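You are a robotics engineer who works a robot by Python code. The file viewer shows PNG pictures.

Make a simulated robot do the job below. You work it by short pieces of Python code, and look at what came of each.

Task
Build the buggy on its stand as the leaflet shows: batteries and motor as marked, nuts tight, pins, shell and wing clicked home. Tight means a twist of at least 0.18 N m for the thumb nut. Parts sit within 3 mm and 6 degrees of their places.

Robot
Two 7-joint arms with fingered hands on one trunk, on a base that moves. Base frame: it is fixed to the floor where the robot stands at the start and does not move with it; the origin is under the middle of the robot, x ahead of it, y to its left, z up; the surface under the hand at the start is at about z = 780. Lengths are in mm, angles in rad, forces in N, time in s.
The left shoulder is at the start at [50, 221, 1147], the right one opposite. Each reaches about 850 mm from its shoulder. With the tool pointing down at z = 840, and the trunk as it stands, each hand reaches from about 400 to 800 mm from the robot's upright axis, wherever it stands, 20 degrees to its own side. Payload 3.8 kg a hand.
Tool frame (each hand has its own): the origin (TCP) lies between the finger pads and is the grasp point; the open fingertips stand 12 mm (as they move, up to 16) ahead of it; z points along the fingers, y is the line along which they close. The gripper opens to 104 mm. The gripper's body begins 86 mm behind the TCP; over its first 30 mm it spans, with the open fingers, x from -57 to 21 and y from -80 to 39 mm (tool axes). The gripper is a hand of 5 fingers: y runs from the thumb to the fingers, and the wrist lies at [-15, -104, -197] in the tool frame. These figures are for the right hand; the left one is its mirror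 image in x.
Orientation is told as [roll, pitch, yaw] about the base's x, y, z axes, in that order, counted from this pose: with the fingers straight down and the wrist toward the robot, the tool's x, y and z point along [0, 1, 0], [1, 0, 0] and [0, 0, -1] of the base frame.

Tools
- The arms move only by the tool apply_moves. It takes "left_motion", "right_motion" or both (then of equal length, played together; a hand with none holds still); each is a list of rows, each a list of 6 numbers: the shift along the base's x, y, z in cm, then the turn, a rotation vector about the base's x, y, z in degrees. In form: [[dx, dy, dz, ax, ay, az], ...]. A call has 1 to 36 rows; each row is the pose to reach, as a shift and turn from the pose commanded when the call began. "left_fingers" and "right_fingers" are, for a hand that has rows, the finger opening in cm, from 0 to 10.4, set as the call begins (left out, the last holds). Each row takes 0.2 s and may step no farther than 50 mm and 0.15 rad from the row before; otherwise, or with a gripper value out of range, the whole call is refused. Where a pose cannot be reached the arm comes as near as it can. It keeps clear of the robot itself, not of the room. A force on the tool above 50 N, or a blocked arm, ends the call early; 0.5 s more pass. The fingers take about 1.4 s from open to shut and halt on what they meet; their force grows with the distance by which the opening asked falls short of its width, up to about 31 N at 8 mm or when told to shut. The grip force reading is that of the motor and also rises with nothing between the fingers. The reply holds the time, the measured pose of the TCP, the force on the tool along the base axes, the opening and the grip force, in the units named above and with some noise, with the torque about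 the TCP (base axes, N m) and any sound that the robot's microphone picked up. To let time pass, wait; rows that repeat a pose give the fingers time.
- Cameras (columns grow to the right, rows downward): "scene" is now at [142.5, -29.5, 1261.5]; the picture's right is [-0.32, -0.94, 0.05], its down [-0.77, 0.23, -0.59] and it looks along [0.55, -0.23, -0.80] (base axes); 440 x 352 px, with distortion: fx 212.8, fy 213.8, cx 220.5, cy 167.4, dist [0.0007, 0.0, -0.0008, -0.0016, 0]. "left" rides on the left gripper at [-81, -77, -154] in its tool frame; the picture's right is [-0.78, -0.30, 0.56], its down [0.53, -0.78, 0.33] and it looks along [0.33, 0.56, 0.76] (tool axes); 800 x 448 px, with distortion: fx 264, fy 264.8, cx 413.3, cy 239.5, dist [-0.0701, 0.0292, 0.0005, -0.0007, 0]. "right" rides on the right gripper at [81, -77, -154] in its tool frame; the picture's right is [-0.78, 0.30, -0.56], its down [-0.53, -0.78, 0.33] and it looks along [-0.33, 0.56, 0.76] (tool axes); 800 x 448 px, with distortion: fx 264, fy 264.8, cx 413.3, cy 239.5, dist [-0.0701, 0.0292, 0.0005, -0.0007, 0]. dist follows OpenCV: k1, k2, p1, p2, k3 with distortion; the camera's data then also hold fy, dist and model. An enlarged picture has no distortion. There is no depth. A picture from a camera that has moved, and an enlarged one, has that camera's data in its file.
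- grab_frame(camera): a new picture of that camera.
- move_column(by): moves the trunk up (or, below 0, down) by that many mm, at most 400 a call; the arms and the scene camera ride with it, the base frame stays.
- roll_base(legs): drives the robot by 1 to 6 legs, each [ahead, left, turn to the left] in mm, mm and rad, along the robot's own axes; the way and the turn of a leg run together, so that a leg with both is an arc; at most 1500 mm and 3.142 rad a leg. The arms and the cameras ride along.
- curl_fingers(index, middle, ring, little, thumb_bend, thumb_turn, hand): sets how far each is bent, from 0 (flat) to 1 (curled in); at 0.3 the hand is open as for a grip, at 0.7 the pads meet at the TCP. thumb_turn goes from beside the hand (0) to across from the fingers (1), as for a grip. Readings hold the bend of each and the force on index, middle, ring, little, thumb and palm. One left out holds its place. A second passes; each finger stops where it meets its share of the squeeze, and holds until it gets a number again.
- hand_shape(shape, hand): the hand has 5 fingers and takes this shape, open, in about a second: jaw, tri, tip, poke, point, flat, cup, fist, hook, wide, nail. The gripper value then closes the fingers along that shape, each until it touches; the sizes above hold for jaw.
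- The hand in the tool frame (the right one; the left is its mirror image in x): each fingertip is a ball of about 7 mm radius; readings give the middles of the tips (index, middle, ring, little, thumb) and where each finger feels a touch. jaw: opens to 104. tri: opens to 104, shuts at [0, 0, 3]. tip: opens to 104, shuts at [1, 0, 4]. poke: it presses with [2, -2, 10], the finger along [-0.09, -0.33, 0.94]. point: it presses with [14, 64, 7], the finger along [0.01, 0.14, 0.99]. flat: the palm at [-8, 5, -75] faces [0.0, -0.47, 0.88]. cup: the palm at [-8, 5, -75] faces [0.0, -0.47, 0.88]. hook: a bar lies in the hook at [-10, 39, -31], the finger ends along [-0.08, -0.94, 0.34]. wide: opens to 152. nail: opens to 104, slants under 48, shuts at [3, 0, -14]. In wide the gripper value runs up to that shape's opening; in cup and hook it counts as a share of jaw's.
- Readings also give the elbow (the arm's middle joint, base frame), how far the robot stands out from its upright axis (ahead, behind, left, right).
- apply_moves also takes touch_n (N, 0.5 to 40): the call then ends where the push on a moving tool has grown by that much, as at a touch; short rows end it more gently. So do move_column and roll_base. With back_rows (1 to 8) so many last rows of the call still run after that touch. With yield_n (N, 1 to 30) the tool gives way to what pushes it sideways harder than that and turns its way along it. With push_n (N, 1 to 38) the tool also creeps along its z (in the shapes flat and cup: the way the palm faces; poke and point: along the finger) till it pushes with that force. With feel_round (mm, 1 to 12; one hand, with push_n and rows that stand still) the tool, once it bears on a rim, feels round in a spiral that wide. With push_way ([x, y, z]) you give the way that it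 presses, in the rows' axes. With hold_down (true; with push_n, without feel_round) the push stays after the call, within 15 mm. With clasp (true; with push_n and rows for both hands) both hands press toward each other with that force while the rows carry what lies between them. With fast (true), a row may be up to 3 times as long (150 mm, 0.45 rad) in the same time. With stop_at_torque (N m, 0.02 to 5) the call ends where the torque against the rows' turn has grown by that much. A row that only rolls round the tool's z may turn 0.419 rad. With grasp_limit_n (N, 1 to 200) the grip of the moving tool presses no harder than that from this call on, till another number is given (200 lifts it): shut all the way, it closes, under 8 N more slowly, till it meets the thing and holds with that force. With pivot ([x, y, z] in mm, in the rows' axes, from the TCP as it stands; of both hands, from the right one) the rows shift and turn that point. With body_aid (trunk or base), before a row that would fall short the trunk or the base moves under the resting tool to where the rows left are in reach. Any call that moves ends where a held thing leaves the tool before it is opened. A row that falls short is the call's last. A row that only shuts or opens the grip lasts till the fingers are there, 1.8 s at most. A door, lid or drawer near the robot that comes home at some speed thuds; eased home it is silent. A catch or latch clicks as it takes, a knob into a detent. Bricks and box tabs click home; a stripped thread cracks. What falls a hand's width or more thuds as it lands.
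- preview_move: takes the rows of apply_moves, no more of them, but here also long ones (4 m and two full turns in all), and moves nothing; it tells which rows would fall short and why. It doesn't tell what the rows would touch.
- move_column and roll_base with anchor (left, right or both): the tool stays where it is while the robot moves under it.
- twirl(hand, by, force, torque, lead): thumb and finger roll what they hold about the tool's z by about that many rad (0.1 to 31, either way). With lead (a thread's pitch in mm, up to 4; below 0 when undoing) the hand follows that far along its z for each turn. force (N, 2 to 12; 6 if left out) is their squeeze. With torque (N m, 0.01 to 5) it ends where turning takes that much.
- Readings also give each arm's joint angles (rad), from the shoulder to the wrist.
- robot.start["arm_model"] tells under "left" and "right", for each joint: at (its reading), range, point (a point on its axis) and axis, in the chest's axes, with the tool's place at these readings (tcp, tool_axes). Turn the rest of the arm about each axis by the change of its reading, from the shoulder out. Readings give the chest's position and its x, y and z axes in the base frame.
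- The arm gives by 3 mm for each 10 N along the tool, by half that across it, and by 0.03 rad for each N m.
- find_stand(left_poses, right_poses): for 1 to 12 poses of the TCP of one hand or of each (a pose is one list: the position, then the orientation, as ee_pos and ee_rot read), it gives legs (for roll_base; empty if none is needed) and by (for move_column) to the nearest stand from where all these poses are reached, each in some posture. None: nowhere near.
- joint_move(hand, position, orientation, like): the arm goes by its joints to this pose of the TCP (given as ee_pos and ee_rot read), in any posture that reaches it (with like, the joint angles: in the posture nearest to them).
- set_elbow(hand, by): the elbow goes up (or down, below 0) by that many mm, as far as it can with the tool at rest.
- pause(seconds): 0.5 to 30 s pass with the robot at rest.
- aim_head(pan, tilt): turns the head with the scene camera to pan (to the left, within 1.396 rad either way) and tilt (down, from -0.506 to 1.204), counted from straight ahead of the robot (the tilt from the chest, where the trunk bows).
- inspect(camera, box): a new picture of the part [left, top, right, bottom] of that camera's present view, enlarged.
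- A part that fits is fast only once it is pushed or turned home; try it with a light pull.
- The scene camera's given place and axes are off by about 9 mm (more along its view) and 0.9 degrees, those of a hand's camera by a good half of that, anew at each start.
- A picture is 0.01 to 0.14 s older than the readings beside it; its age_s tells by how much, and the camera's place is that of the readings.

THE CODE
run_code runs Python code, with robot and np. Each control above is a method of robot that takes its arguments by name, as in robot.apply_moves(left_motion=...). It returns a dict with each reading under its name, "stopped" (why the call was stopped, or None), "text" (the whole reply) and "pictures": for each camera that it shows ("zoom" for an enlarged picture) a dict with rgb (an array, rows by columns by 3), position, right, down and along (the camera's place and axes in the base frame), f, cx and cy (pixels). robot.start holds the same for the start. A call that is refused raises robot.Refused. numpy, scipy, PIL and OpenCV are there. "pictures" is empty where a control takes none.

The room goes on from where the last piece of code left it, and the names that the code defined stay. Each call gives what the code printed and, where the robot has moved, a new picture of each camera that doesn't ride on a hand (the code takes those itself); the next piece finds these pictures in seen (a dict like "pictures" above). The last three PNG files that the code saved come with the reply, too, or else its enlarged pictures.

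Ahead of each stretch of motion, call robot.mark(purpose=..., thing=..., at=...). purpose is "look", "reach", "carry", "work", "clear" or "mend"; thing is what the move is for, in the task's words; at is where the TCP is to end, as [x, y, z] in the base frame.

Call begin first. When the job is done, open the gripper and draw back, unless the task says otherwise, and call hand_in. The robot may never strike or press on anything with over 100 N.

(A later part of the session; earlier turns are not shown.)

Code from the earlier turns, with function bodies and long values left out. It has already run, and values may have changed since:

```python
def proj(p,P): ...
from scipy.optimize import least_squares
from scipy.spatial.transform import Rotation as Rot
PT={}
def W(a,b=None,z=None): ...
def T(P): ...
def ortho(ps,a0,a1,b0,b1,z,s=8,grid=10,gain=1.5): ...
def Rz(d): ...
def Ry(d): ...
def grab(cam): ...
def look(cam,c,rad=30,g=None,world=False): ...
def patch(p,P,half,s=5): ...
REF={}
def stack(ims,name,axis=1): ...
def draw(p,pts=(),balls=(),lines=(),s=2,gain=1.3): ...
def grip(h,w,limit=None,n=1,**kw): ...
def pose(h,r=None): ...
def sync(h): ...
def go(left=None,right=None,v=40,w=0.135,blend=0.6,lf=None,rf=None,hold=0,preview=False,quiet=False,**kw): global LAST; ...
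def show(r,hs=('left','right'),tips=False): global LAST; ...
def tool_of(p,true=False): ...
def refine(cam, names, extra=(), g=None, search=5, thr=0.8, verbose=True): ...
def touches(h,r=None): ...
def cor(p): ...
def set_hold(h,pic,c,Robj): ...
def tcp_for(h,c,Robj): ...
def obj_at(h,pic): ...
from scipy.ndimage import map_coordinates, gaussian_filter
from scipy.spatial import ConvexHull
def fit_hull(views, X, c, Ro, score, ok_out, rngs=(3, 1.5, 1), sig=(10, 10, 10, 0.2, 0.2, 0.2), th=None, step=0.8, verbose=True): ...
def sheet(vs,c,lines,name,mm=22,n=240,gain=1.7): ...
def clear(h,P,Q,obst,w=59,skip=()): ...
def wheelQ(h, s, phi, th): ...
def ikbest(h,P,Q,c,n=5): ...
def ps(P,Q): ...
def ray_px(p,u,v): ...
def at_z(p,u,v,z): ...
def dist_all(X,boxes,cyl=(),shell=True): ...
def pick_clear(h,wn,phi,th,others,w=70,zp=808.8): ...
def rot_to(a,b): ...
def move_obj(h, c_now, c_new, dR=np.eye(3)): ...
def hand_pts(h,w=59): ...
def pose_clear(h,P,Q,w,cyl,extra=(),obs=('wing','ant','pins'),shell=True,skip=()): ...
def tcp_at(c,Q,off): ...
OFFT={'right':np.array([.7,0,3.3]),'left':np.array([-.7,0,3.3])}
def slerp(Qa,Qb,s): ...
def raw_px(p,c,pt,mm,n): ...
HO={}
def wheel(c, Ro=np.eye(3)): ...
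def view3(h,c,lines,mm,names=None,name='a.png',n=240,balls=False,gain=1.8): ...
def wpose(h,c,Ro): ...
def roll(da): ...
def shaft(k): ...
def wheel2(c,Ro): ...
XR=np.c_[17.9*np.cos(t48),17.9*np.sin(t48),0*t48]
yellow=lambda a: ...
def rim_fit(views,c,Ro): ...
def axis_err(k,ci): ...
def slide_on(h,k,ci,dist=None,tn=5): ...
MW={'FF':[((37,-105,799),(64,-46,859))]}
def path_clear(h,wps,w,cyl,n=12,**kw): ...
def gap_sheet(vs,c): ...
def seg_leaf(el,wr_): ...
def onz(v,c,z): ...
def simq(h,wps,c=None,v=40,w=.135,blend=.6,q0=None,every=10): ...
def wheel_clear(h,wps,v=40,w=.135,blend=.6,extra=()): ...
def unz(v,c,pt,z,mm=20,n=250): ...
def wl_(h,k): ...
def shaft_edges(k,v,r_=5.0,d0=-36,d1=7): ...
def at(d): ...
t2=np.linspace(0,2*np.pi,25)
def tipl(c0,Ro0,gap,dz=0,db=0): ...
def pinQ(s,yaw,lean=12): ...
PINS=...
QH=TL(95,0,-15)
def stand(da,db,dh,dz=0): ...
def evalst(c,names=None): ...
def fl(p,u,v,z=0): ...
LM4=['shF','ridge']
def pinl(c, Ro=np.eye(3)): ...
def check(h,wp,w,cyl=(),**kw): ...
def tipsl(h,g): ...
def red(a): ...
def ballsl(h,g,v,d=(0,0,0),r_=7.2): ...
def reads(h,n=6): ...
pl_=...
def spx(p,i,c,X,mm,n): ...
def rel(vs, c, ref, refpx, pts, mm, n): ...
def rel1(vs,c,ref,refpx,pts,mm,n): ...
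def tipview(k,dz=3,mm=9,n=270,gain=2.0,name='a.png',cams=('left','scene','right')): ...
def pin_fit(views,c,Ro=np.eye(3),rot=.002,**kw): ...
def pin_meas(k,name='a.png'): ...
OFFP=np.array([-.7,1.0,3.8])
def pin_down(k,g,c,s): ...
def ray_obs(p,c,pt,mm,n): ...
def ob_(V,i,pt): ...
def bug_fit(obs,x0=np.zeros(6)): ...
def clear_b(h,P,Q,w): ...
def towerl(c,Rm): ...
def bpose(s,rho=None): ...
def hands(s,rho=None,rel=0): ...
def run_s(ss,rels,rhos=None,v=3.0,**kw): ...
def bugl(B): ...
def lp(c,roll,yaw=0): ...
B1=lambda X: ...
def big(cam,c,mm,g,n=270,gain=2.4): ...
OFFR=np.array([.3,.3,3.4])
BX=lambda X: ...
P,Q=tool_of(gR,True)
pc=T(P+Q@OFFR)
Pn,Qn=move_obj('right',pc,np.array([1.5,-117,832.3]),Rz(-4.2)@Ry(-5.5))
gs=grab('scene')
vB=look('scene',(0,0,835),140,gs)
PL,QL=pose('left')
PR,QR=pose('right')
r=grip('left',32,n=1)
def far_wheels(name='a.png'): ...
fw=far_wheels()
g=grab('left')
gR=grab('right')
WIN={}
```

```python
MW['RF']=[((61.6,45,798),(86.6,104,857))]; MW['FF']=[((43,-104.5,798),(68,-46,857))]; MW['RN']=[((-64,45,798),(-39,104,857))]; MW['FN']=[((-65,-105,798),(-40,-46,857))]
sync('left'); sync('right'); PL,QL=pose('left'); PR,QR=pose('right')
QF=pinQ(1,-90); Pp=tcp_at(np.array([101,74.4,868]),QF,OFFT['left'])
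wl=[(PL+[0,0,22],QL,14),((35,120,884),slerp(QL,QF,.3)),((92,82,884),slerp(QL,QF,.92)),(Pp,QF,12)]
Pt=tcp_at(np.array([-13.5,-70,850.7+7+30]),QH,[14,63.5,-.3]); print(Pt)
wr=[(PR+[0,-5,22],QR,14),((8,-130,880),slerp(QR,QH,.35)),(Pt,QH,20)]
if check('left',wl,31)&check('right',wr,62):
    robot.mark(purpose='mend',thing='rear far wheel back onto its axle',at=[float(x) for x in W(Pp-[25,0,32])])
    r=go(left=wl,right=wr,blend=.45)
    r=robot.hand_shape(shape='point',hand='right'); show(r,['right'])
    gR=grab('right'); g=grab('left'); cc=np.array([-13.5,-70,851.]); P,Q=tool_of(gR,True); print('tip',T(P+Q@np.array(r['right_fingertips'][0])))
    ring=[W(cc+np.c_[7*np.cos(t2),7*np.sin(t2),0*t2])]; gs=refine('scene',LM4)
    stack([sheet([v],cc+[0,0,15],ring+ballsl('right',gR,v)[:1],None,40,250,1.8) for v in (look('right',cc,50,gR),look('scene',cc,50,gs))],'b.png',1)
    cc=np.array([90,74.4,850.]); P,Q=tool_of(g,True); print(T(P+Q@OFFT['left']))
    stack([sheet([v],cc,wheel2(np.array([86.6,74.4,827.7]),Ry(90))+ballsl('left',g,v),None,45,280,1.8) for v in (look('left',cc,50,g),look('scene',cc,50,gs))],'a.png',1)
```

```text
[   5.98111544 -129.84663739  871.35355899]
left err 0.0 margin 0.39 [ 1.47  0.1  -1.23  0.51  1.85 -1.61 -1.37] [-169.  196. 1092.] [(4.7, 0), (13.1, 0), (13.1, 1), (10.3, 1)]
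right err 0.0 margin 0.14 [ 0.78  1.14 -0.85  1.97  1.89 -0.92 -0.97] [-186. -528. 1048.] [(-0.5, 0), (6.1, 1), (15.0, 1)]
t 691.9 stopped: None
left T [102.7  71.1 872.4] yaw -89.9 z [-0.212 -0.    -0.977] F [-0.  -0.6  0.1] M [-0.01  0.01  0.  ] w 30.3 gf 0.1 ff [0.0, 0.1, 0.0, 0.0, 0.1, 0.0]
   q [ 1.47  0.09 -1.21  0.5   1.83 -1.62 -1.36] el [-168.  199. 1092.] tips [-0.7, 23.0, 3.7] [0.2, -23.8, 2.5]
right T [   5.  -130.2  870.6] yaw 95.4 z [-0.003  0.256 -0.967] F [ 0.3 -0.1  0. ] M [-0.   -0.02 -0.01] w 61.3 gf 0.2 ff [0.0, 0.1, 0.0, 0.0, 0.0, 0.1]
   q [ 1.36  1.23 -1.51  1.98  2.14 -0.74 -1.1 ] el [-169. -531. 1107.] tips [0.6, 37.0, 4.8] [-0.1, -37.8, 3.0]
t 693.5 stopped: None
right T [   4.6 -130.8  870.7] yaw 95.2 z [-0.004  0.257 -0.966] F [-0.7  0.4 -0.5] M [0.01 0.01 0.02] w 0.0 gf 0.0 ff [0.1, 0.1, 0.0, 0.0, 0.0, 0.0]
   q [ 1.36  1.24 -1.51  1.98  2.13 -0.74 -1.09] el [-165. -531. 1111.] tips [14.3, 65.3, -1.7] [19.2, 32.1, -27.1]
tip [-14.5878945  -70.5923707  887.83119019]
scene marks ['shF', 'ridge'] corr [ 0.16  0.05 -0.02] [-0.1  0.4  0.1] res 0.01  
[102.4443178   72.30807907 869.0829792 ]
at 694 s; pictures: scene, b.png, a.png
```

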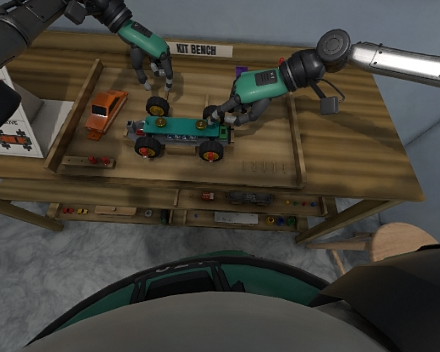

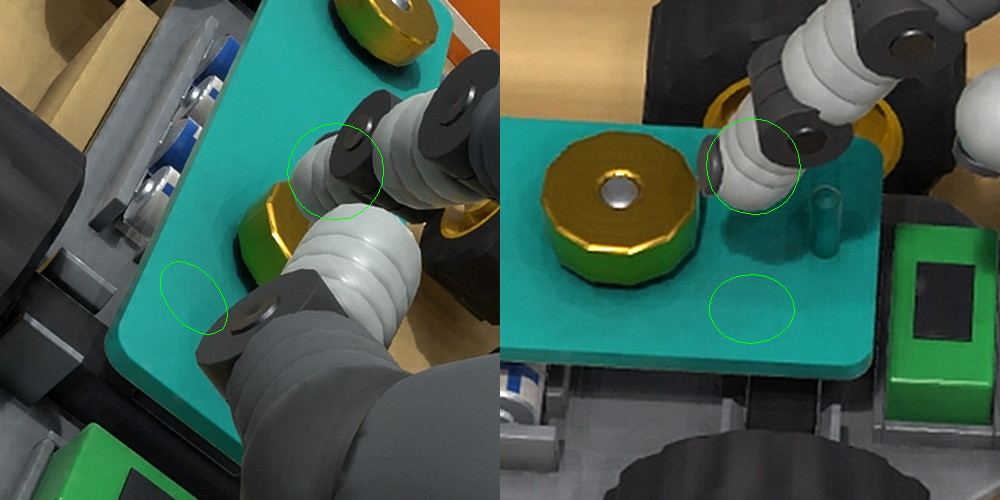

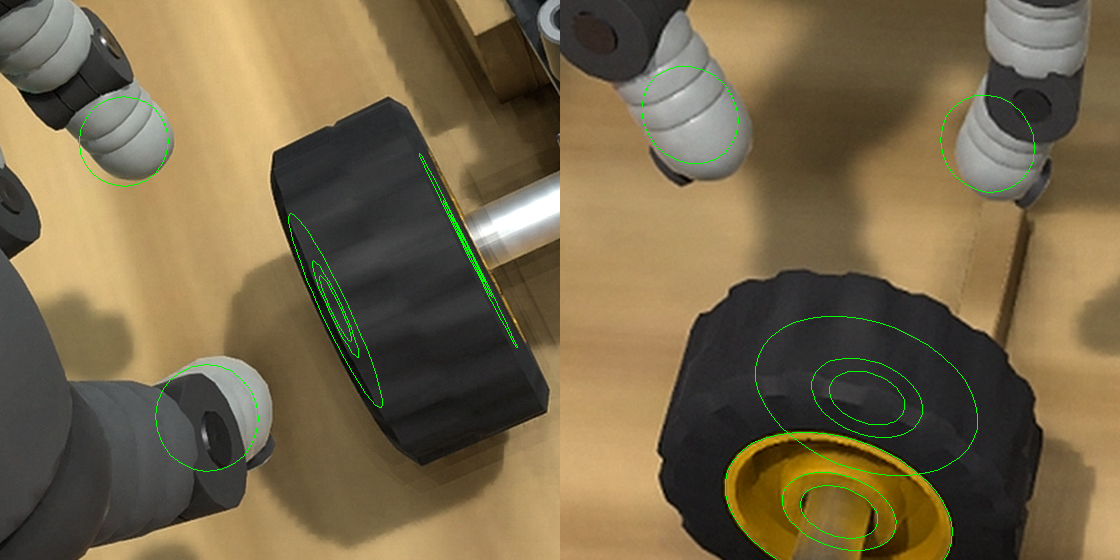

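```python
PL,QL=pose('left'); PR,QR=pose('right'); d=np.array([98.5,74.4,836.5])-[102,70.8,867.8]; dr=np.array([-13.3,-70.3,861])-[-14.6,-70.6,887.8]
wl=[(PL+d*[.3,1,.4],QL,6),(PL+d,QL,6)]
if check('left',wl,19):
    r=go(left=wl,right=[(PR+dr,QR,5.5)],lf=19,touch_n=3,blend=.3)
    if not r['stopped']:
        PL,QL=pose('left'); r=go(left=[(PL+[-18,0,0],QL,3),(PL+[-25,0,0],QL,1.5)],touch_n=3,blend=.25); print(touches('left'),pose('left')[0]-PL)
    g=grab('left'); gs=refine('scene',LM4); cc=np.array([68,74.4,840.]); P,Q=tool_of(g,True); print(T(P+Q@OFFT['left']))
    stack([sheet([v],cc,wheel2(np.array([68.8,74.4,827.7]),Ry(90))+shaft('RF'),None,40,300,2.0) for v in (look('left',cc,50,g),look('scene',cc,50,gs))],'a.png',1)
```

```text
left err 0.0 margin 0.40 [ 1.42  0.08 -1.21  0.46  1.81 -1.58 -1.43] [-171.  190. 1079.] [(5.9, 0), (3.5, 0)]
t 695.5 stopped: None
left T [100.1  74.6 840.1] yaw -89.9 z [-0.212 -0.    -0.977] F [-0.1  0.5 -0.8] M [-0.   -0.05  0.01] w 17.6 gf 0.1 ff [0.0, 0.0, 0.0, 0.1, 0.0, 0.0]
   q [ 1.43  0.08 -1.21  0.46  1.81 -1.58 -1.41] el [-167.  188. 1077.] tips [-1.8, 15.5, 4.4] [-0.1, -17.7, 3.2]
right T [   6.4 -129.8  842.9] yaw 95.2 z [-0.005  0.257 -0.966] F [-0.   0.7 -0.4] M [0.01 0.03 0.  ] w 95.8 gf 0.0 ff [0.0, 0.0, 0.0, 0.0, 0.1, 0.1]
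   q [ 1.3   1.21 -1.52  1.93  2.14 -0.71 -1.15] el [-164. -528. 1099.] tips [13.4, 62.7, 0.0] [17.9, 31.2, -27.3]
t 698.2 stopped: None
left T [ 74.2  75.5 840. ] yaw -89.9 z [-0.212  0.001 -0.977] F [0.4 0.3 0.9] M [-0.04 -0.    0.03] w 17.6 gf 0.0 ff [0.1, 0.0, 0.0, 0.0, 0.2, 0.0]
   q [ 1.37  0.27 -1.25  0.82  1.85 -1.52 -1.26] el [-189.  242. 1060.] tips [-1.5, 17.5, 3.6] [-0.1, -17.7, 3.2]
None [-25.   0.   0.]
scene marks ['shF', 'ridge'] corr [0.17 0.03 0.  ] [-0.1  0.4  0.2] res 0.0  
[ 73.24423527  76.23332955 837.72093769]
at 698 s; pictures: scene, a.png
```

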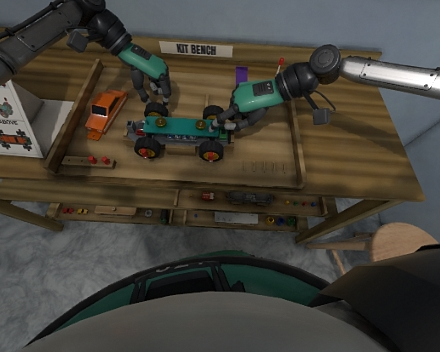

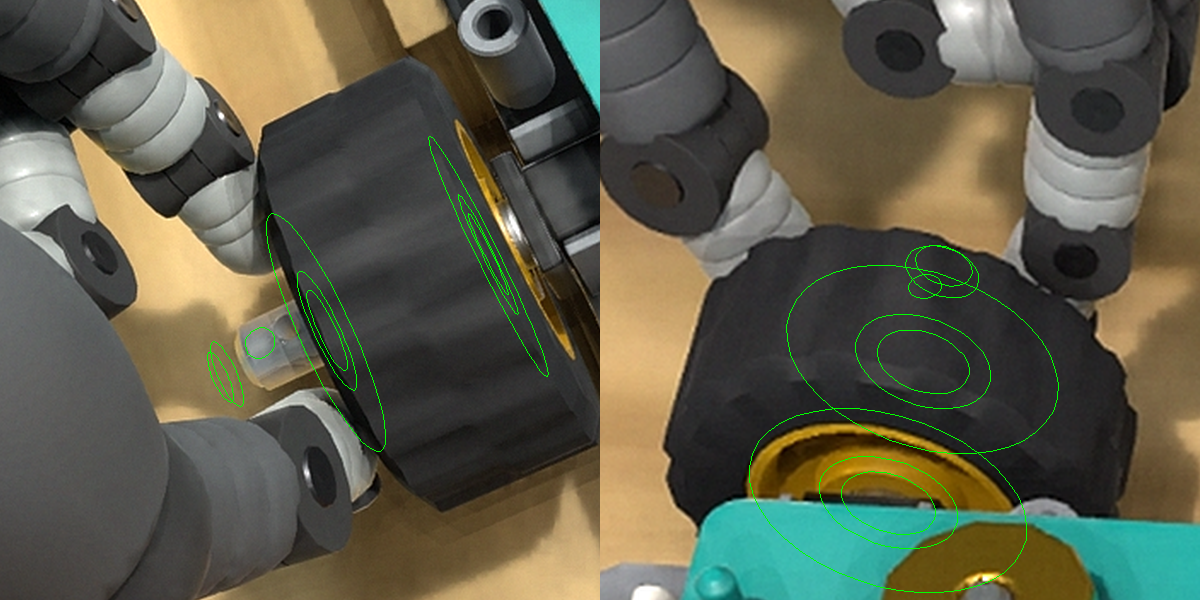

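```python
gR=grab('right'); cc=np.array([-13.5,-70,851.]); ring=[W(cc+np.c_[7*np.cos(t2),7*np.sin(t2),0*t2])]
stack([sheet([v],cc+[0,0,5],ring,None,30,250,1.8) for v in (look('right',cc,50,gR),look('scene',cc,50,gs))],'b.png',1)
def far_holes(show_=True):
    gs=refine('scene',LM4,verbose=False); out={}
    for k in ('RN','FN'):
        c=HO[k]+[0,0,18]; v=look('scene',c,26,gs)
        for it in range(2): cc,_=pin_fit([v],c,verbose=False); c=onz(v,cc,851.6)
        HO[k]=np.array([*c[:2],833.6])
    for k in ('RF','FF'):
        n=HO[k[0]+'N']; c0=np.array([n[0]+116.2,HO[k][1],827.7]); v=look('scene',c0+[10,0,8],40,gs)
        c,Ro=fit_hull([v],XR,c0,Ry(-90),yellow,lambda col:col.max()<60,rngs=(3,1.5,.9),sig=(3,3,3,.02,.02,.02),th=(.4,.2),step=.7,verbose=False); c=onz(v,c,827.7); WIN[k]=c
        HO[k]=np.array([n[0]+149.5,n[1]+(c[1]-n[1])*149.5/(c[0]-n[0]),833.4]); print(k,'near',n.round(1),'wheel',c.round(1),'hole',HO[k].round(1),'wheel out by',round(c[0]+25+8.3-HO[k][0],1))
    return gs
HO['RN'][0]-=3; gs=far_holes()
vh=look('left',HO['RF'],22,g); sheet([vh],HO['RF'],shaft('RF'),'a.png',16,350,2.2);
```

```text
RF near [-74.4  74.5 833.6] wheel [ 42.   74.6 827.7] hole [ 75.1  74.7 833.4] wheel out by 0.2
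FF near [-73.4 -75.6 833.6] wheel [ 43.4 -74.9 827.7] hole [ 76.1 -74.7 833.4] wheel out by 0.6
at 698 s; pictures: b.png, a.png
```

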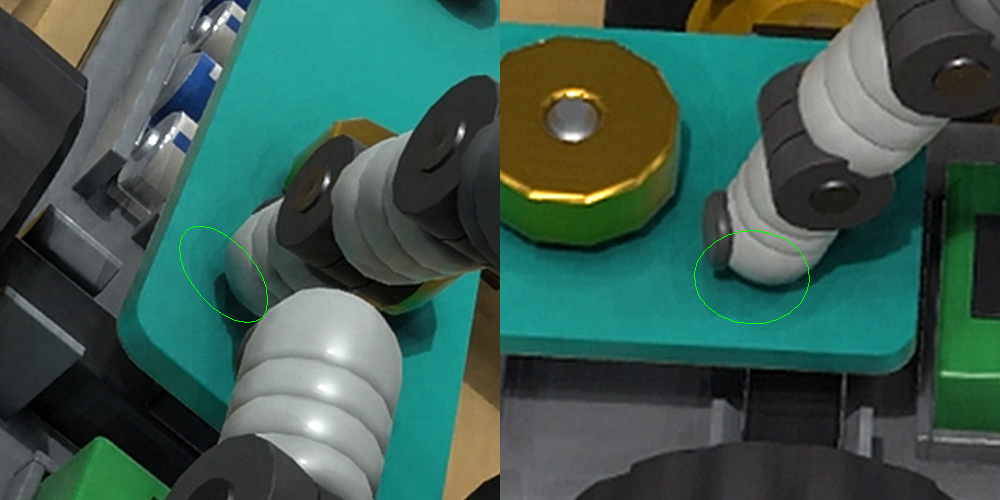

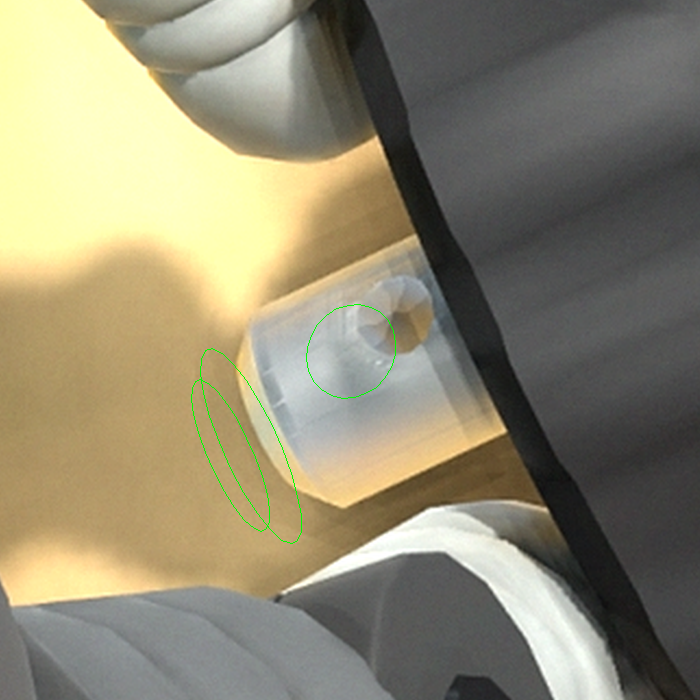

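```python
robot.mark(purpose='work',thing='steady the buggy on its stand',at=[float(x) for x in W(pose('right')[0]-[0,0,4])])
r=robot.apply_moves(right_motion=[[0]*6]*7,push_n=18,push_way=[0,0,-1],hold_down=True); show(r,['right']); sync('right')
MW['RF']=[((42,45,798),(67,104,857))]
PL,QL=pose('left'); QP=pinQ(1,-20); Ph=tcp_at(PINS['p2']+[0,0,13],QP,OFFP)
wl=[(PL+[5,0,3],QL,5),(PL+[12,3,36],QL,18),((50,125,890),slerp(QL,QP,.3)),((-55,188,872),slerp(QL,QP,.9)),(Ph+[2,0,10],QP,20),(Ph,QP,8)]
if check('left',wl,22):
    robot.mark(purpose='reach',thing='third pin',at=[float(x) for x in W(Ph)])
    r=go(left=wl,lf=22,blend=.45); show(r,['right']); g,c,pc=pin_meas('p2'); gs=far_holes()
```

```text
t 700.1 stopped: None
right T [   9.5 -132.   835.2] yaw 95.0 z [-0.007  0.296 -0.955] F [ 0.7 -5.8 17.6] M [1.21 0.41 0.09] w 0.2 gf 0.1 ff [18.0, 0.0, 0.0, 0.0, 0.1, 0.1]
   q [ 1.24  1.2  -1.49  1.9   2.21 -0.69 -1.25] el [-166. -527. 1090.] tips [14.1, 67.3, -2.3] [17.9, 31.2, -27.3]
  > right_touch: [[14.1, 65.7, 2.3], -, -, -, -]
left err 0.0 margin 0.37 [ 0.82  1.41 -1.03  2.15  1.4  -0.69  0.15] [-459.  416. 1105.] [(-1.9, 0), (3.1, 0), (12.4, 1), (7.7, 23), (16.7, 5), (7.8, 0)]
t 704.6 stopped: None
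left T [-84.9 200.6 839.3] yaw -20.2 z [-0.068 -0.198 -0.978] F [ 0.6 -0.5 -0.3] M [-0.03 -0.02 -0.02] w 18.1 gf 0.0 ff [0.0, 0.0, 0.0, 0.0, 0.0, 0.0]
   q [ 1.    1.42 -1.21  2.15  1.41 -0.67  0.16] el [-453.  418. 1109.] tips [0.4, 16.8, 5.1] [-1.1, -19.8, 2.8]
  > right_touch: [[13.5, 61.5, 4.1], -, -, -, -]
t 704.6 stopped: None
right T [   6.9 -128.2  839.2] yaw 95.1 z [-0.008  0.294 -0.956] F [-0.9  1.1 18.1] M [1.08 0.33 0.01] w 96.2 gf 0.1 ff [18.6, 0.0, 0.0, 0.0, 0.0, 0.0]
   q [ 1.25  1.2  -1.49  1.9   2.2  -0.69 -1.24] el [-163. -529. 1090.] tips [14.3, 61.6, 0.4] [17.9, 31.2, -27.3]
  > right_touch: [[13.5, 61.5, 4.1], -, -, -, -]
fit [-84.93 199.7  823.67] axis [0. 0. 1.] rot [-0.  0. -0.] n [36] rms 0.13
pin [-84.12 199.85 822.  ] pinch [-83.59 198.33 837.04]
no marks
no marks
RF near [-74.3  75.9 833.6] wheel [ 40.8  75.9 827.7] hole [ 75.2  75.9 833.4] wheel out by -1.1
FF near [-73.4 -74.2 833.6] wheel [ 43.5 -73.5 827.7] hole [ 76.1 -73.3 833.4] wheel out by 0.7
at 705 s; pictures: scene, a.png
```

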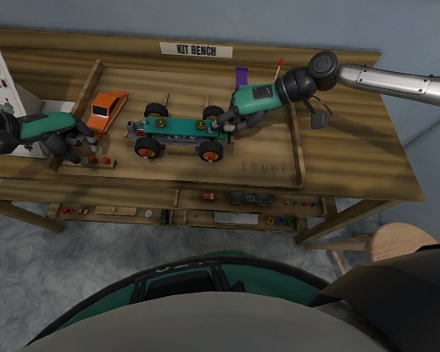

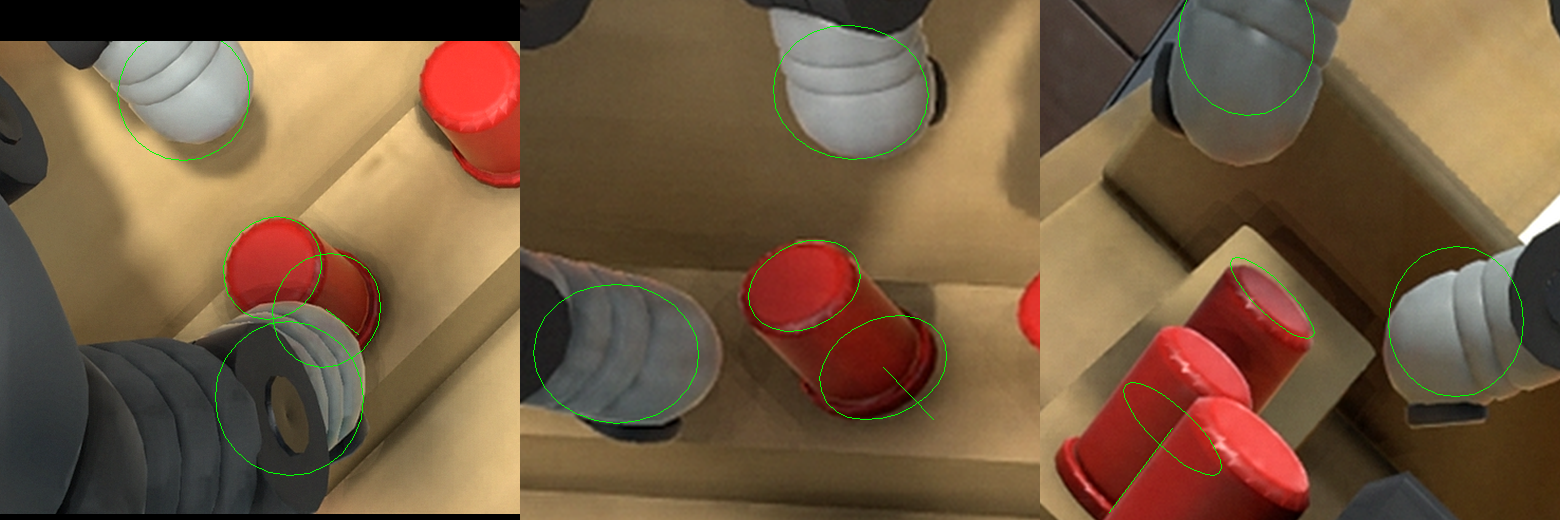

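```python
r=pin_down('p2',g,c,1)
g,c,pc=pin_meas('p2')
```

```text
shift [ -0.36   1.99 -20.84]
t 706.3 stopped: None
left T [-85.7 201.7 816.3] yaw -20.2 z [-0.068 -0.198 -0.978] F [0.4 0.1 0.3] M [0.04 0.   0.  ] w 18.1 gf 0.0 ff [0.1, 0.0, 0.1, 0.0, 0.0, 0.0]
   q [ 0.96  1.4  -1.23  2.12  1.38 -0.63  0.15] el [-450.  418. 1104.] tips [0.4, 16.8, 5.1] [-1.1, -19.8, 2.8]
  > right_touch: [[13.4, 61.9, 4.3], -, -, -, -]
fit [-86.73 199.25 824.27] axis [ 0. -0.  1.] rot [ 0.  0. -0.] n [45] rms 0.13
pin [-85.46 199.46 822.  ] pinch [-86.11 199.62 814.76]
no marks
at 706 s; pictures: scene, a.png
```

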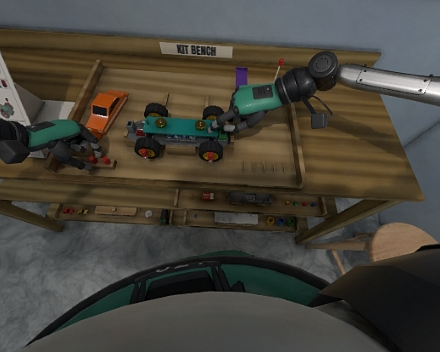

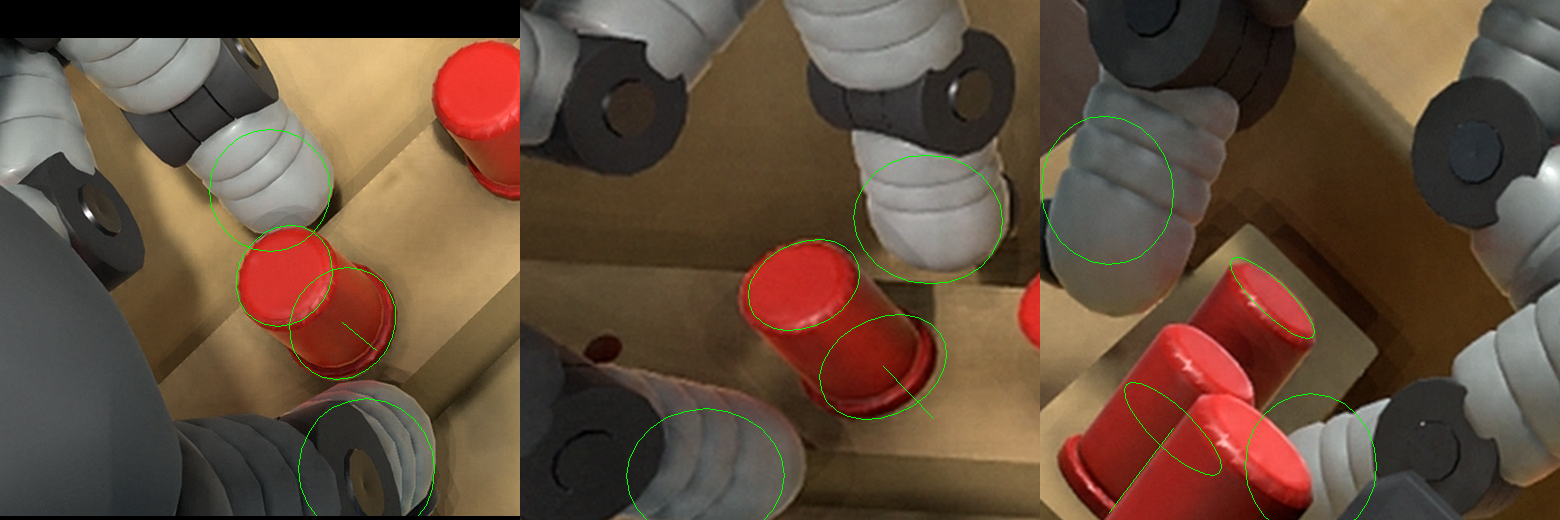

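```python
r=grip('left',0,limit=7.5,n=3); print(touches('left'))
ti=r['left_fingertips']; okg=abs(ti[0][0]-ti[4][0])<4 and 2<r['left_grip_force']
g=grab('left'); P,Q=tool_of(g,True); pc=T(P+Q@OFFP); set_hold('left',g,pc+[0,0,7],Rz(70))
PL,QL=pose('left'); Pe,Qe=tcp_for('left',HO['RF']+[8,0,46],np.eye(3)); print(Pe)
wl=[(PL+[0,0,14],QL,7),(PL+[2,-2,45],QL,20),((-15,160,892),slerp(QL,Qe,.35)),((66,98,896),slerp(QL,Qe,.9)),(Pe+[1,2,5],Qe,15),(Pe,Qe,6)]
if okg and check('left',wl,11):
    robot.mark(purpose='carry',thing='third pin to the rear far axle end',at=[float(x) for x in W(Pe)])
    r=go(left=wl,blend=.45,grasp_limit_n=9); print(touches('left'),r['left_fingertips'])
    gs=far_holes()
    g,vs=view3('left',HO['RF']+[5,0,24],pl_('RF'),30,name='a.png',n=280)
```

```text
t 708.0 stopped: None
left T [-85.5 201.7 816.8] yaw -20.2 z [-0.067 -0.199 -0.978] F [ 0.9 -0.2  0. ] M [ 0.    0.   -0.05] w 6.6 gf 7.2 ff [7.5, 0.1, 0.1, 0.0, 6.9, 0.1]
   q [ 0.96  1.4  -1.23  2.12  1.38 -0.63  0.15] el [-450.  418. 1104.] tips [-1.2, 9.1, 4.1] [0.0, -12.2, 3.6]
  > left_touch: [[-1.3, 4.7, 4.8], -, -, -, [0.1, -7.2, 2.8]]
  > right_touch: [[13.6, 62.1, 3.3], -, -, -, -]
[[-1.3, 4.7, 4.8], None, None, None, [0.1, -7.2, 2.8]]
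in hand [-2.18  1.03 -3.04]
[ 84.69877543  76.88929973 875.96311672]
left err 0.0 margin 0.36 [ 1.44  0.24 -1.27  0.75  1.9  -1.57 -1.27] [-183.  234. 1084.] [(-3.7, 0), (-1.0, 0), (10.4, 23), (19.7, 23), (18.1, 1), (14.3, 1)]
t 711.7 stopped: None
left T [ 84.9  74.1 876.9] yaw -90.7 z [-0.213 -0.    -0.977] F [ 0.3 -1.1  0.4] M [-0.01 -0.   -0.04] w 7.0 gf 8.8 ff [8.6, 0.0, 0.0, 0.0, 8.5, 0.0]
   q [ 1.43  0.22 -1.2   0.76  1.84 -1.6  -1.25] el [-183.  231. 1078.] tips [-1.2, 9.1, 4.1] [0.0, -12.2, 3.6]
  > left_touch: [[-1.8, 5.2, 4.3], -, -, -, [-0.4, -6.9, 2.3]]
  > right_touch: [[13.7, 61.8, 3.0], -, -, -, -]
[[-1.8, 5.2, 4.3], None, None, None, [-0.4, -6.9, 2.3]] [[-1.2, 9.1, 4.1], [7.9, -2.2, -59.6], [26.4, -4.8, -66.3], [37.0, -4.7, -70.7], [0.0, -12.2, 3.6]]
RF near [-74.4  75.4 833.6] wheel [ 41.8  75.8 827.7] hole [ 75.1  75.9 833.4] wheel out by -0.1
FF near [-73.6 -74.6 833.6] wheel [ 43.2 -74.  827.7] hole [ 75.9 -73.8 833.4] wheel out by 0.6
no marks
no marks
scene marks ['shF', 'ridge'] corr [ 0.18  0.05 -0.04] [-0.1  0.4  0.2] res 0.01  
left pinch centre [ 83.5  76.9 873.7]
pin top [ 83.4  74.3 880.8] [ 0.002 -0.004  1.   ]
at 712 s; pictures: scene, a.png
```

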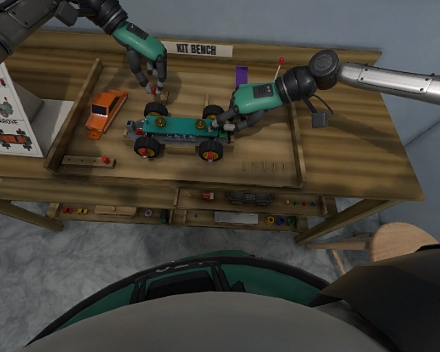

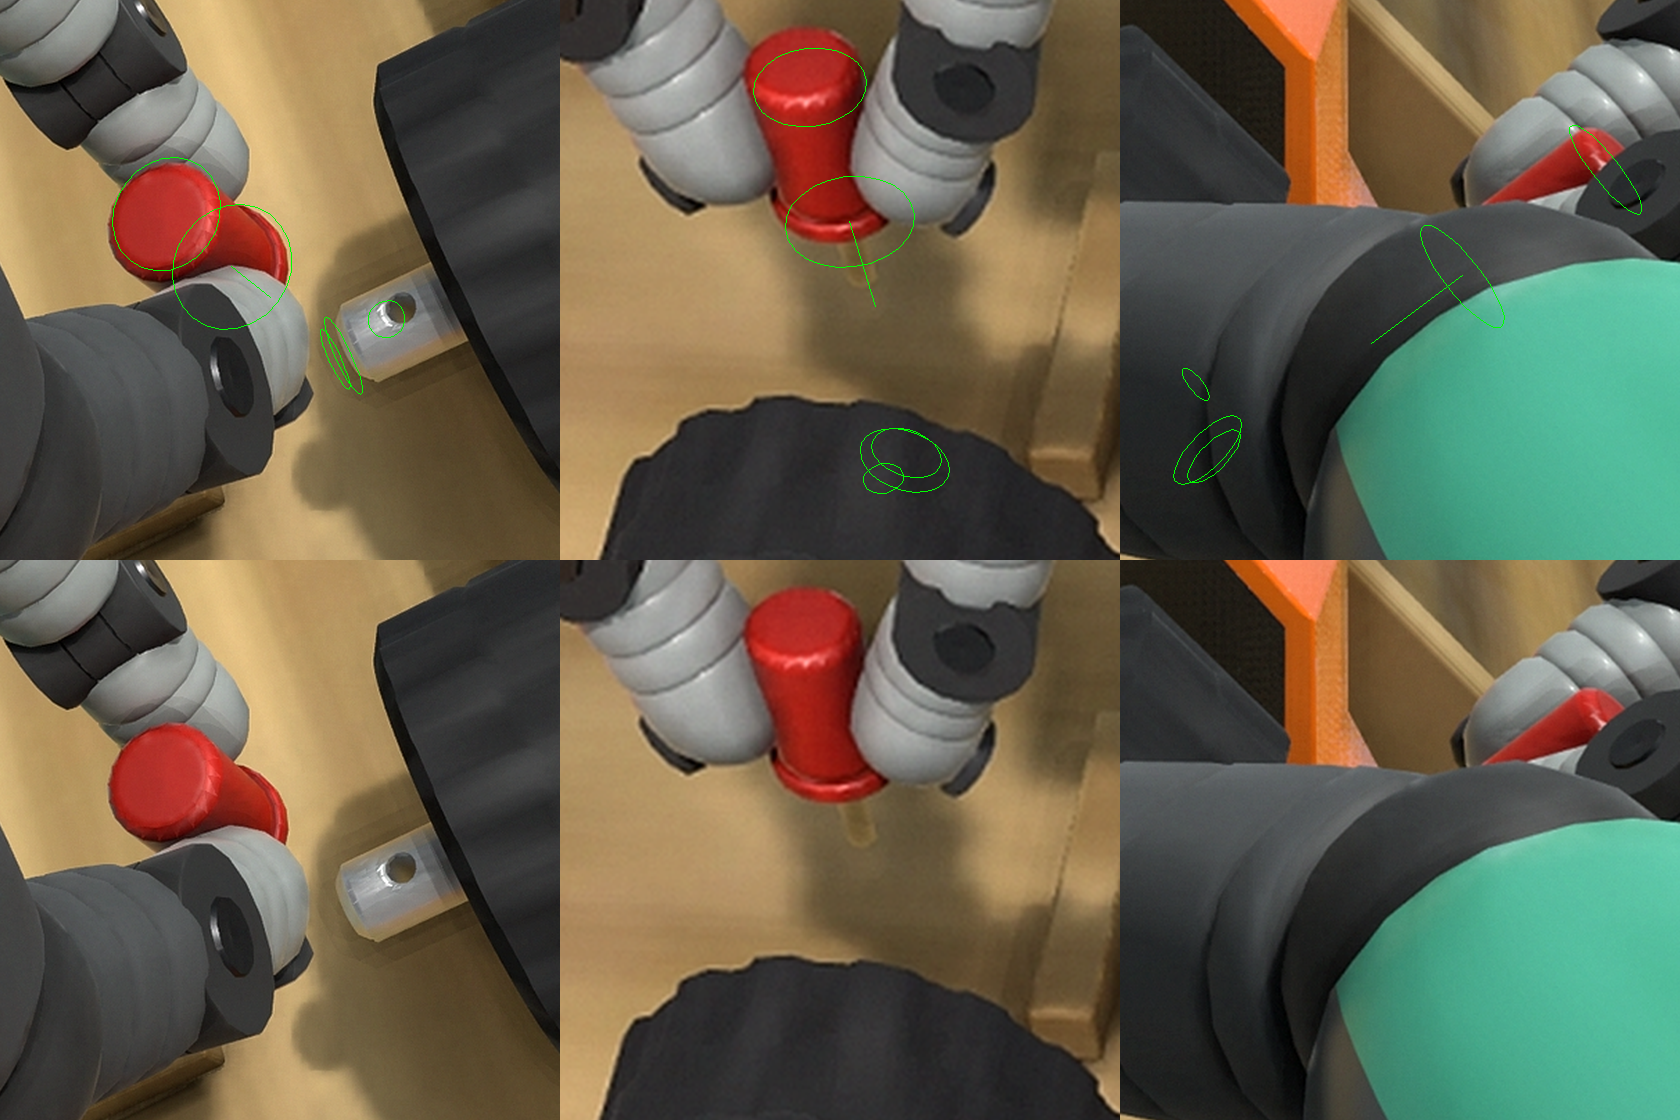

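```python
tt=np.linspace(0,2*np.pi,36,endpoint=False)
XF=np.vstack([np.c_[r_*np.cos(tt),r_*np.sin(tt),z+0*tt] for r_,z in ((6.6,-16.1),(6.95,-16.5),(6.95,-17.6),(6.6,-18))])
XH=np.vstack([np.c_[r_*np.cos(tt),r_*np.sin(tt),z+0*tt] for r_,z in ((5.1,0),(5.85,-.8),(5.85,-13))])
def pin_full(views,c,Ro,tipobs=(),L=29.5,rngs=(2,1.2,.7)):
    for rg in rngs:
        obs=[]
        for p in views:
            q=cor(p); a=gaussian_filter(p['rgb'].astype(float),(.6,.6,0)); sc=red(a); H_,W_=sc.shape
            for X in (XH,XF):
                Pw=W(c+X@Ro.T); uv=proj(q,Pw); k=q['f']/((Pw.mean(0)-q['position'])@q['along']); hv=ConvexHull(uv).vertices
                for i,j in zip(hv,np.roll(hv,-1)):
                    e=uv[j]-uv[i]; L_=np.linalg.norm(e); n=np.array([e[1],-e[0]])/L_; m=max(int(L_/k/.8+.5),0)
                    for s in (np.arange(m)+.5)/max(m,1):
                        d=np.linspace(-rg,rg,41); pts=uv[i]+s*e+d[:,None]*k*n
                        if pts.min()<2 or pts[:,0].max()>W_-3 or pts[:,1].max()>H_-3: continue
                        v=map_coordinates(sc,[pts[:,1],pts[:,0]],order=1); ins,out=v[:3].mean(),v[-3:].mean()
                        col=np.array([map_coordinates(a[...,z],[pts[-3:,1],pts[-3:,0]],order=1).mean() for z in range(3)])
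                        if ins<.38 or out>.2 or (col[2]>.72*col[0] and col.max()>35): continue   # not against the grey fingers
                        t_=(ins+out)/2; ii=np.nonzero(v>t_)[0][-1]
                        if ii>=40: continue
                        f=(v[ii]-t_)/(v[ii]-v[ii+1]); obs.append((q,X,i,j,pts[ii]+f*(pts[ii+1]-pts[ii]),k,id(p)))
        def res(x):
            R_=Rot.from_rotvec([*x[3:5],0]).as_matrix()@Ro; U={}; out=[]
            for q,X,i,j,pt,k,key in obs:
                kk=(key,id(X))
                if kk not in U: U[kk]=proj(q,W(c+x[:3]+X@R_.T))
                u_=U[kk]; e=u_[j]-u_[i]; out.append(((e[1]*(pt-u_[i])[0]-e[0]*(pt-u_[i])[1])/np.linalg.norm(e)/k-x[5])/.25)
            for p,s,u,v in tipobs:
                q=cor(p); X=c+x[:3]-R_[:,2]*L; k=q['f']/((W(X)-q['position'])@q['along']); out+=list(((proj(q,W(X))[0]+.5)*s-.5-[u,v])/s/k/.15)
            return np.r_[out,x/np.array([5,5,5,.08,.08,.2])]
        s=least_squares(res,np.zeros(6),loss='soft_l1'); c=c+s.x[:3]; Ro=Rot.from_rotvec([*s.x[3:5],0]).as_matrix()@Ro
    print('top',c.round(2),'axis',Ro[:,2].round(3),'tip',(c-Ro[:,2]*L).round(2),'n',[(sum(o[6]==id(p) and o[1] is XH for o in obs),sum(o[6]==id(p) and o[1] is XF for o in obs)) for p in views],'grow',s.x[5].round(2),'rms',(np.sqrt(np.mean(s.fun[:-6]**2))*.25).round(2))
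    return c,Ro
def pinl2(c,Ro,L=29.5):
    f=lambda X:W(np.array(c)+np.array(X,float)@Ro.T)
    return [f(np.c_[r_*np.cos(t2),r_*np.sin(t2),z+0*t2]) for r_,z in ((5.85,-.8),(6.95,-17.3),(1.55,-L))]
def own_fix(g,v,c,px,mm,n,X):
    p,s,u,w_=ray_obs(v,c,px,mm,n); return refine('left',[],extra=[(v,W(X),(u+.5)/s-.5,(w_+.5)/s-.5,'hole')],g=g)
cc=HO['RF']+[5,0,24]
sheet([vs[0]],HO['RF'],[],'b.png',8,200,2.0)
own_fix(g,vs[0],cc,(400.5,309),30,280,HO['RF'])
c0,Ro0=obj_at('left',g)
cp,Rp=pin_full(vs[:2],c0+[1,1,1],Ro0); cp2,Rp2=pin_full(vs[:2],cp,Rp,[ray_obs(vs[1],cc,(861,279),30,280)])
sheet(vs[:2],cc+[3,0,5],pinl2(cp2,Rp2)+shaft('RF')[:1],'a.png',24,400,2.0);
```

```text
left marks ['hole'] corr [-1.36  0.98 -0.06] [-0.8 -0.9  0.3] res 0.04 true tcp [ 86.7  75.7 877.5]
top [ 85.39  75.51 881.98] axis [-0.025 -0.004  1.   ] tip [ 86.14  75.62 852.49] n [(16, 11), (20, 15)] grow 0.08 rms 0.12
top [ 85.56  75.4  881.99] axis [-0.007 -0.017  1.   ] tip [ 85.76  75.91 852.49] n [(16, 11), (20, 16)] grow 0.01 rms 0.13
at 712 s; pictures: b.png, a.png
```

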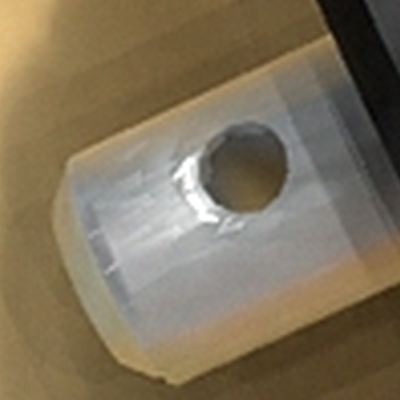

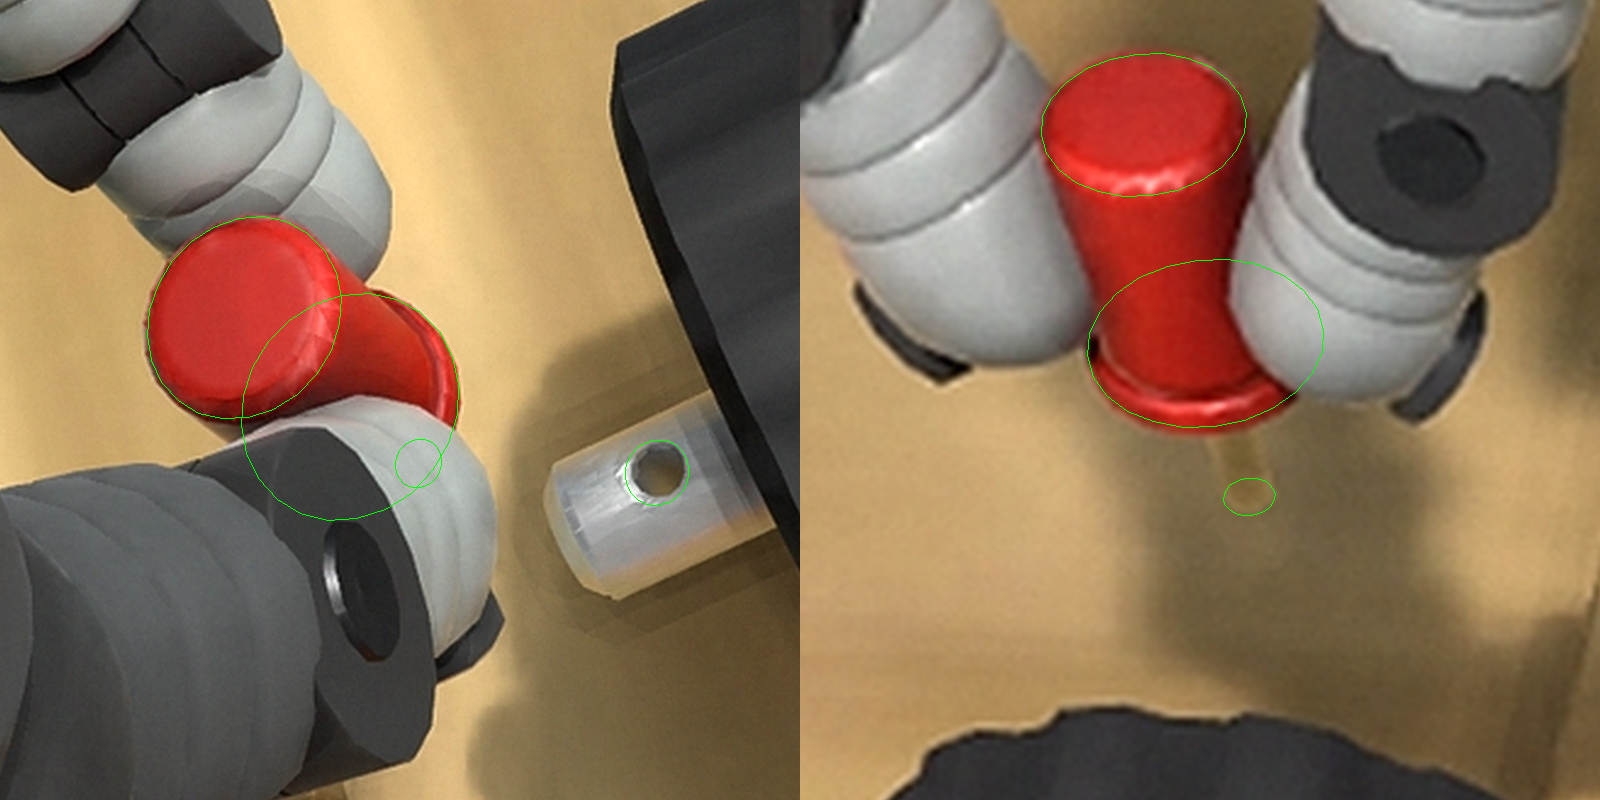

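```python
def mark_from(g,name,c0,half=7):
    v=look(g['cam'],c0,18,g); PT[name]=W(c0); REF[name]=patch(v,PT[name],half); return v
v=mark_from(g,'antsock',np.array([30.5,50,840.2])); ortho(v,18,44,37,63,840.2,16,grid=5).save('b.png')
set_hold('left',g,cp2,Rp2); tip=cp2-Rp2[:,2]*29.5+[.15,-.1,0]
PL,QL=pose('left'); d=HO['RF']+[.3,0,2.5]-tip; print(d)
r=go(left=[(PL+d*[.75,1,.55],QL,4),(PL+d,QL,2.2)],touch_n=2.5,blend=.3,hold=1); print(touches('left'))
def far_meas(k,names):
    g=refine('left',names,thr=.75); gs=refine('scene',LM4); c0,Ro0=obj_at('left',g); cc=c0-[0,0,9]
    vs=[look('left',cc,24,g),look('scene',cc,24,gs)]; cp,Rp=pin_full(vs,c0,Ro0); e=cp-Ro0[:,2]*29.5-HO[k]; print('own',(c0-Ro0[:,2]*29.5-HO[k]).round(2),'tip-hole',e.round(2))
    sheet(vs,cc,pinl2(cp,Rp)+shaft(k)[:1],'a.png',24,400,2.0); return g,cp,Rp,e
g,cp,Rp,e=far_meas('RF',['antsock'])
```

```text
in hand [-2.09  0.35 -4.12]
[-10.46817111   0.11658044 -16.59323081]
t 713.9 stopped: None
left T [ 75.4  74.6 861.1] yaw -90.5 z [-0.21  -0.007 -0.978] F [-0.6  0.5  0.7] M [-0.03  0.01 -0.02] w 7.0 gf 8.4 ff [8.6, 0.1, 0.0, 0.1, 8.6, 0.1]
   q [ 1.39  0.27 -1.23  0.83  1.86 -1.56 -1.25] el [-187.  242. 1071.] tips [-1.2, 9.1, 4.1] [0.0, -12.2, 3.6]
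  > left_touch: [[-0.5, 4.7, 4.6], -, -, -, [-0.6, -7.4, 3.3]]
  > right_touch: [[14.4, 61.3, 4.2], -, -, -, -]
[[-0.5, 4.7, 4.6], None, None, None, [-0.6, -7.4, 3.3]]
left marks ['antsock'] corr [-1.4   2.72  0.18] [-1.2 -1.   0.2] res 0.05 true tcp [ 77.4  75.5 860.5]
scene marks ['shF'] corr [0.11 0.02 0.07] [-0.1  0.3  0. ] res 0.0  
top [ 75.93  75.47 865.7 ] axis [-0.022 -0.005  1.   ] tip [ 76.59  75.61 836.21] n [(15, 10), (20, 8)] grow 0.02 rms 0.12
own [ 1.32 -0.47  2.11] tip-hole [ 1.07 -0.19  2.8 ]
at 714 s; pictures: scene, b.png, a.png
```

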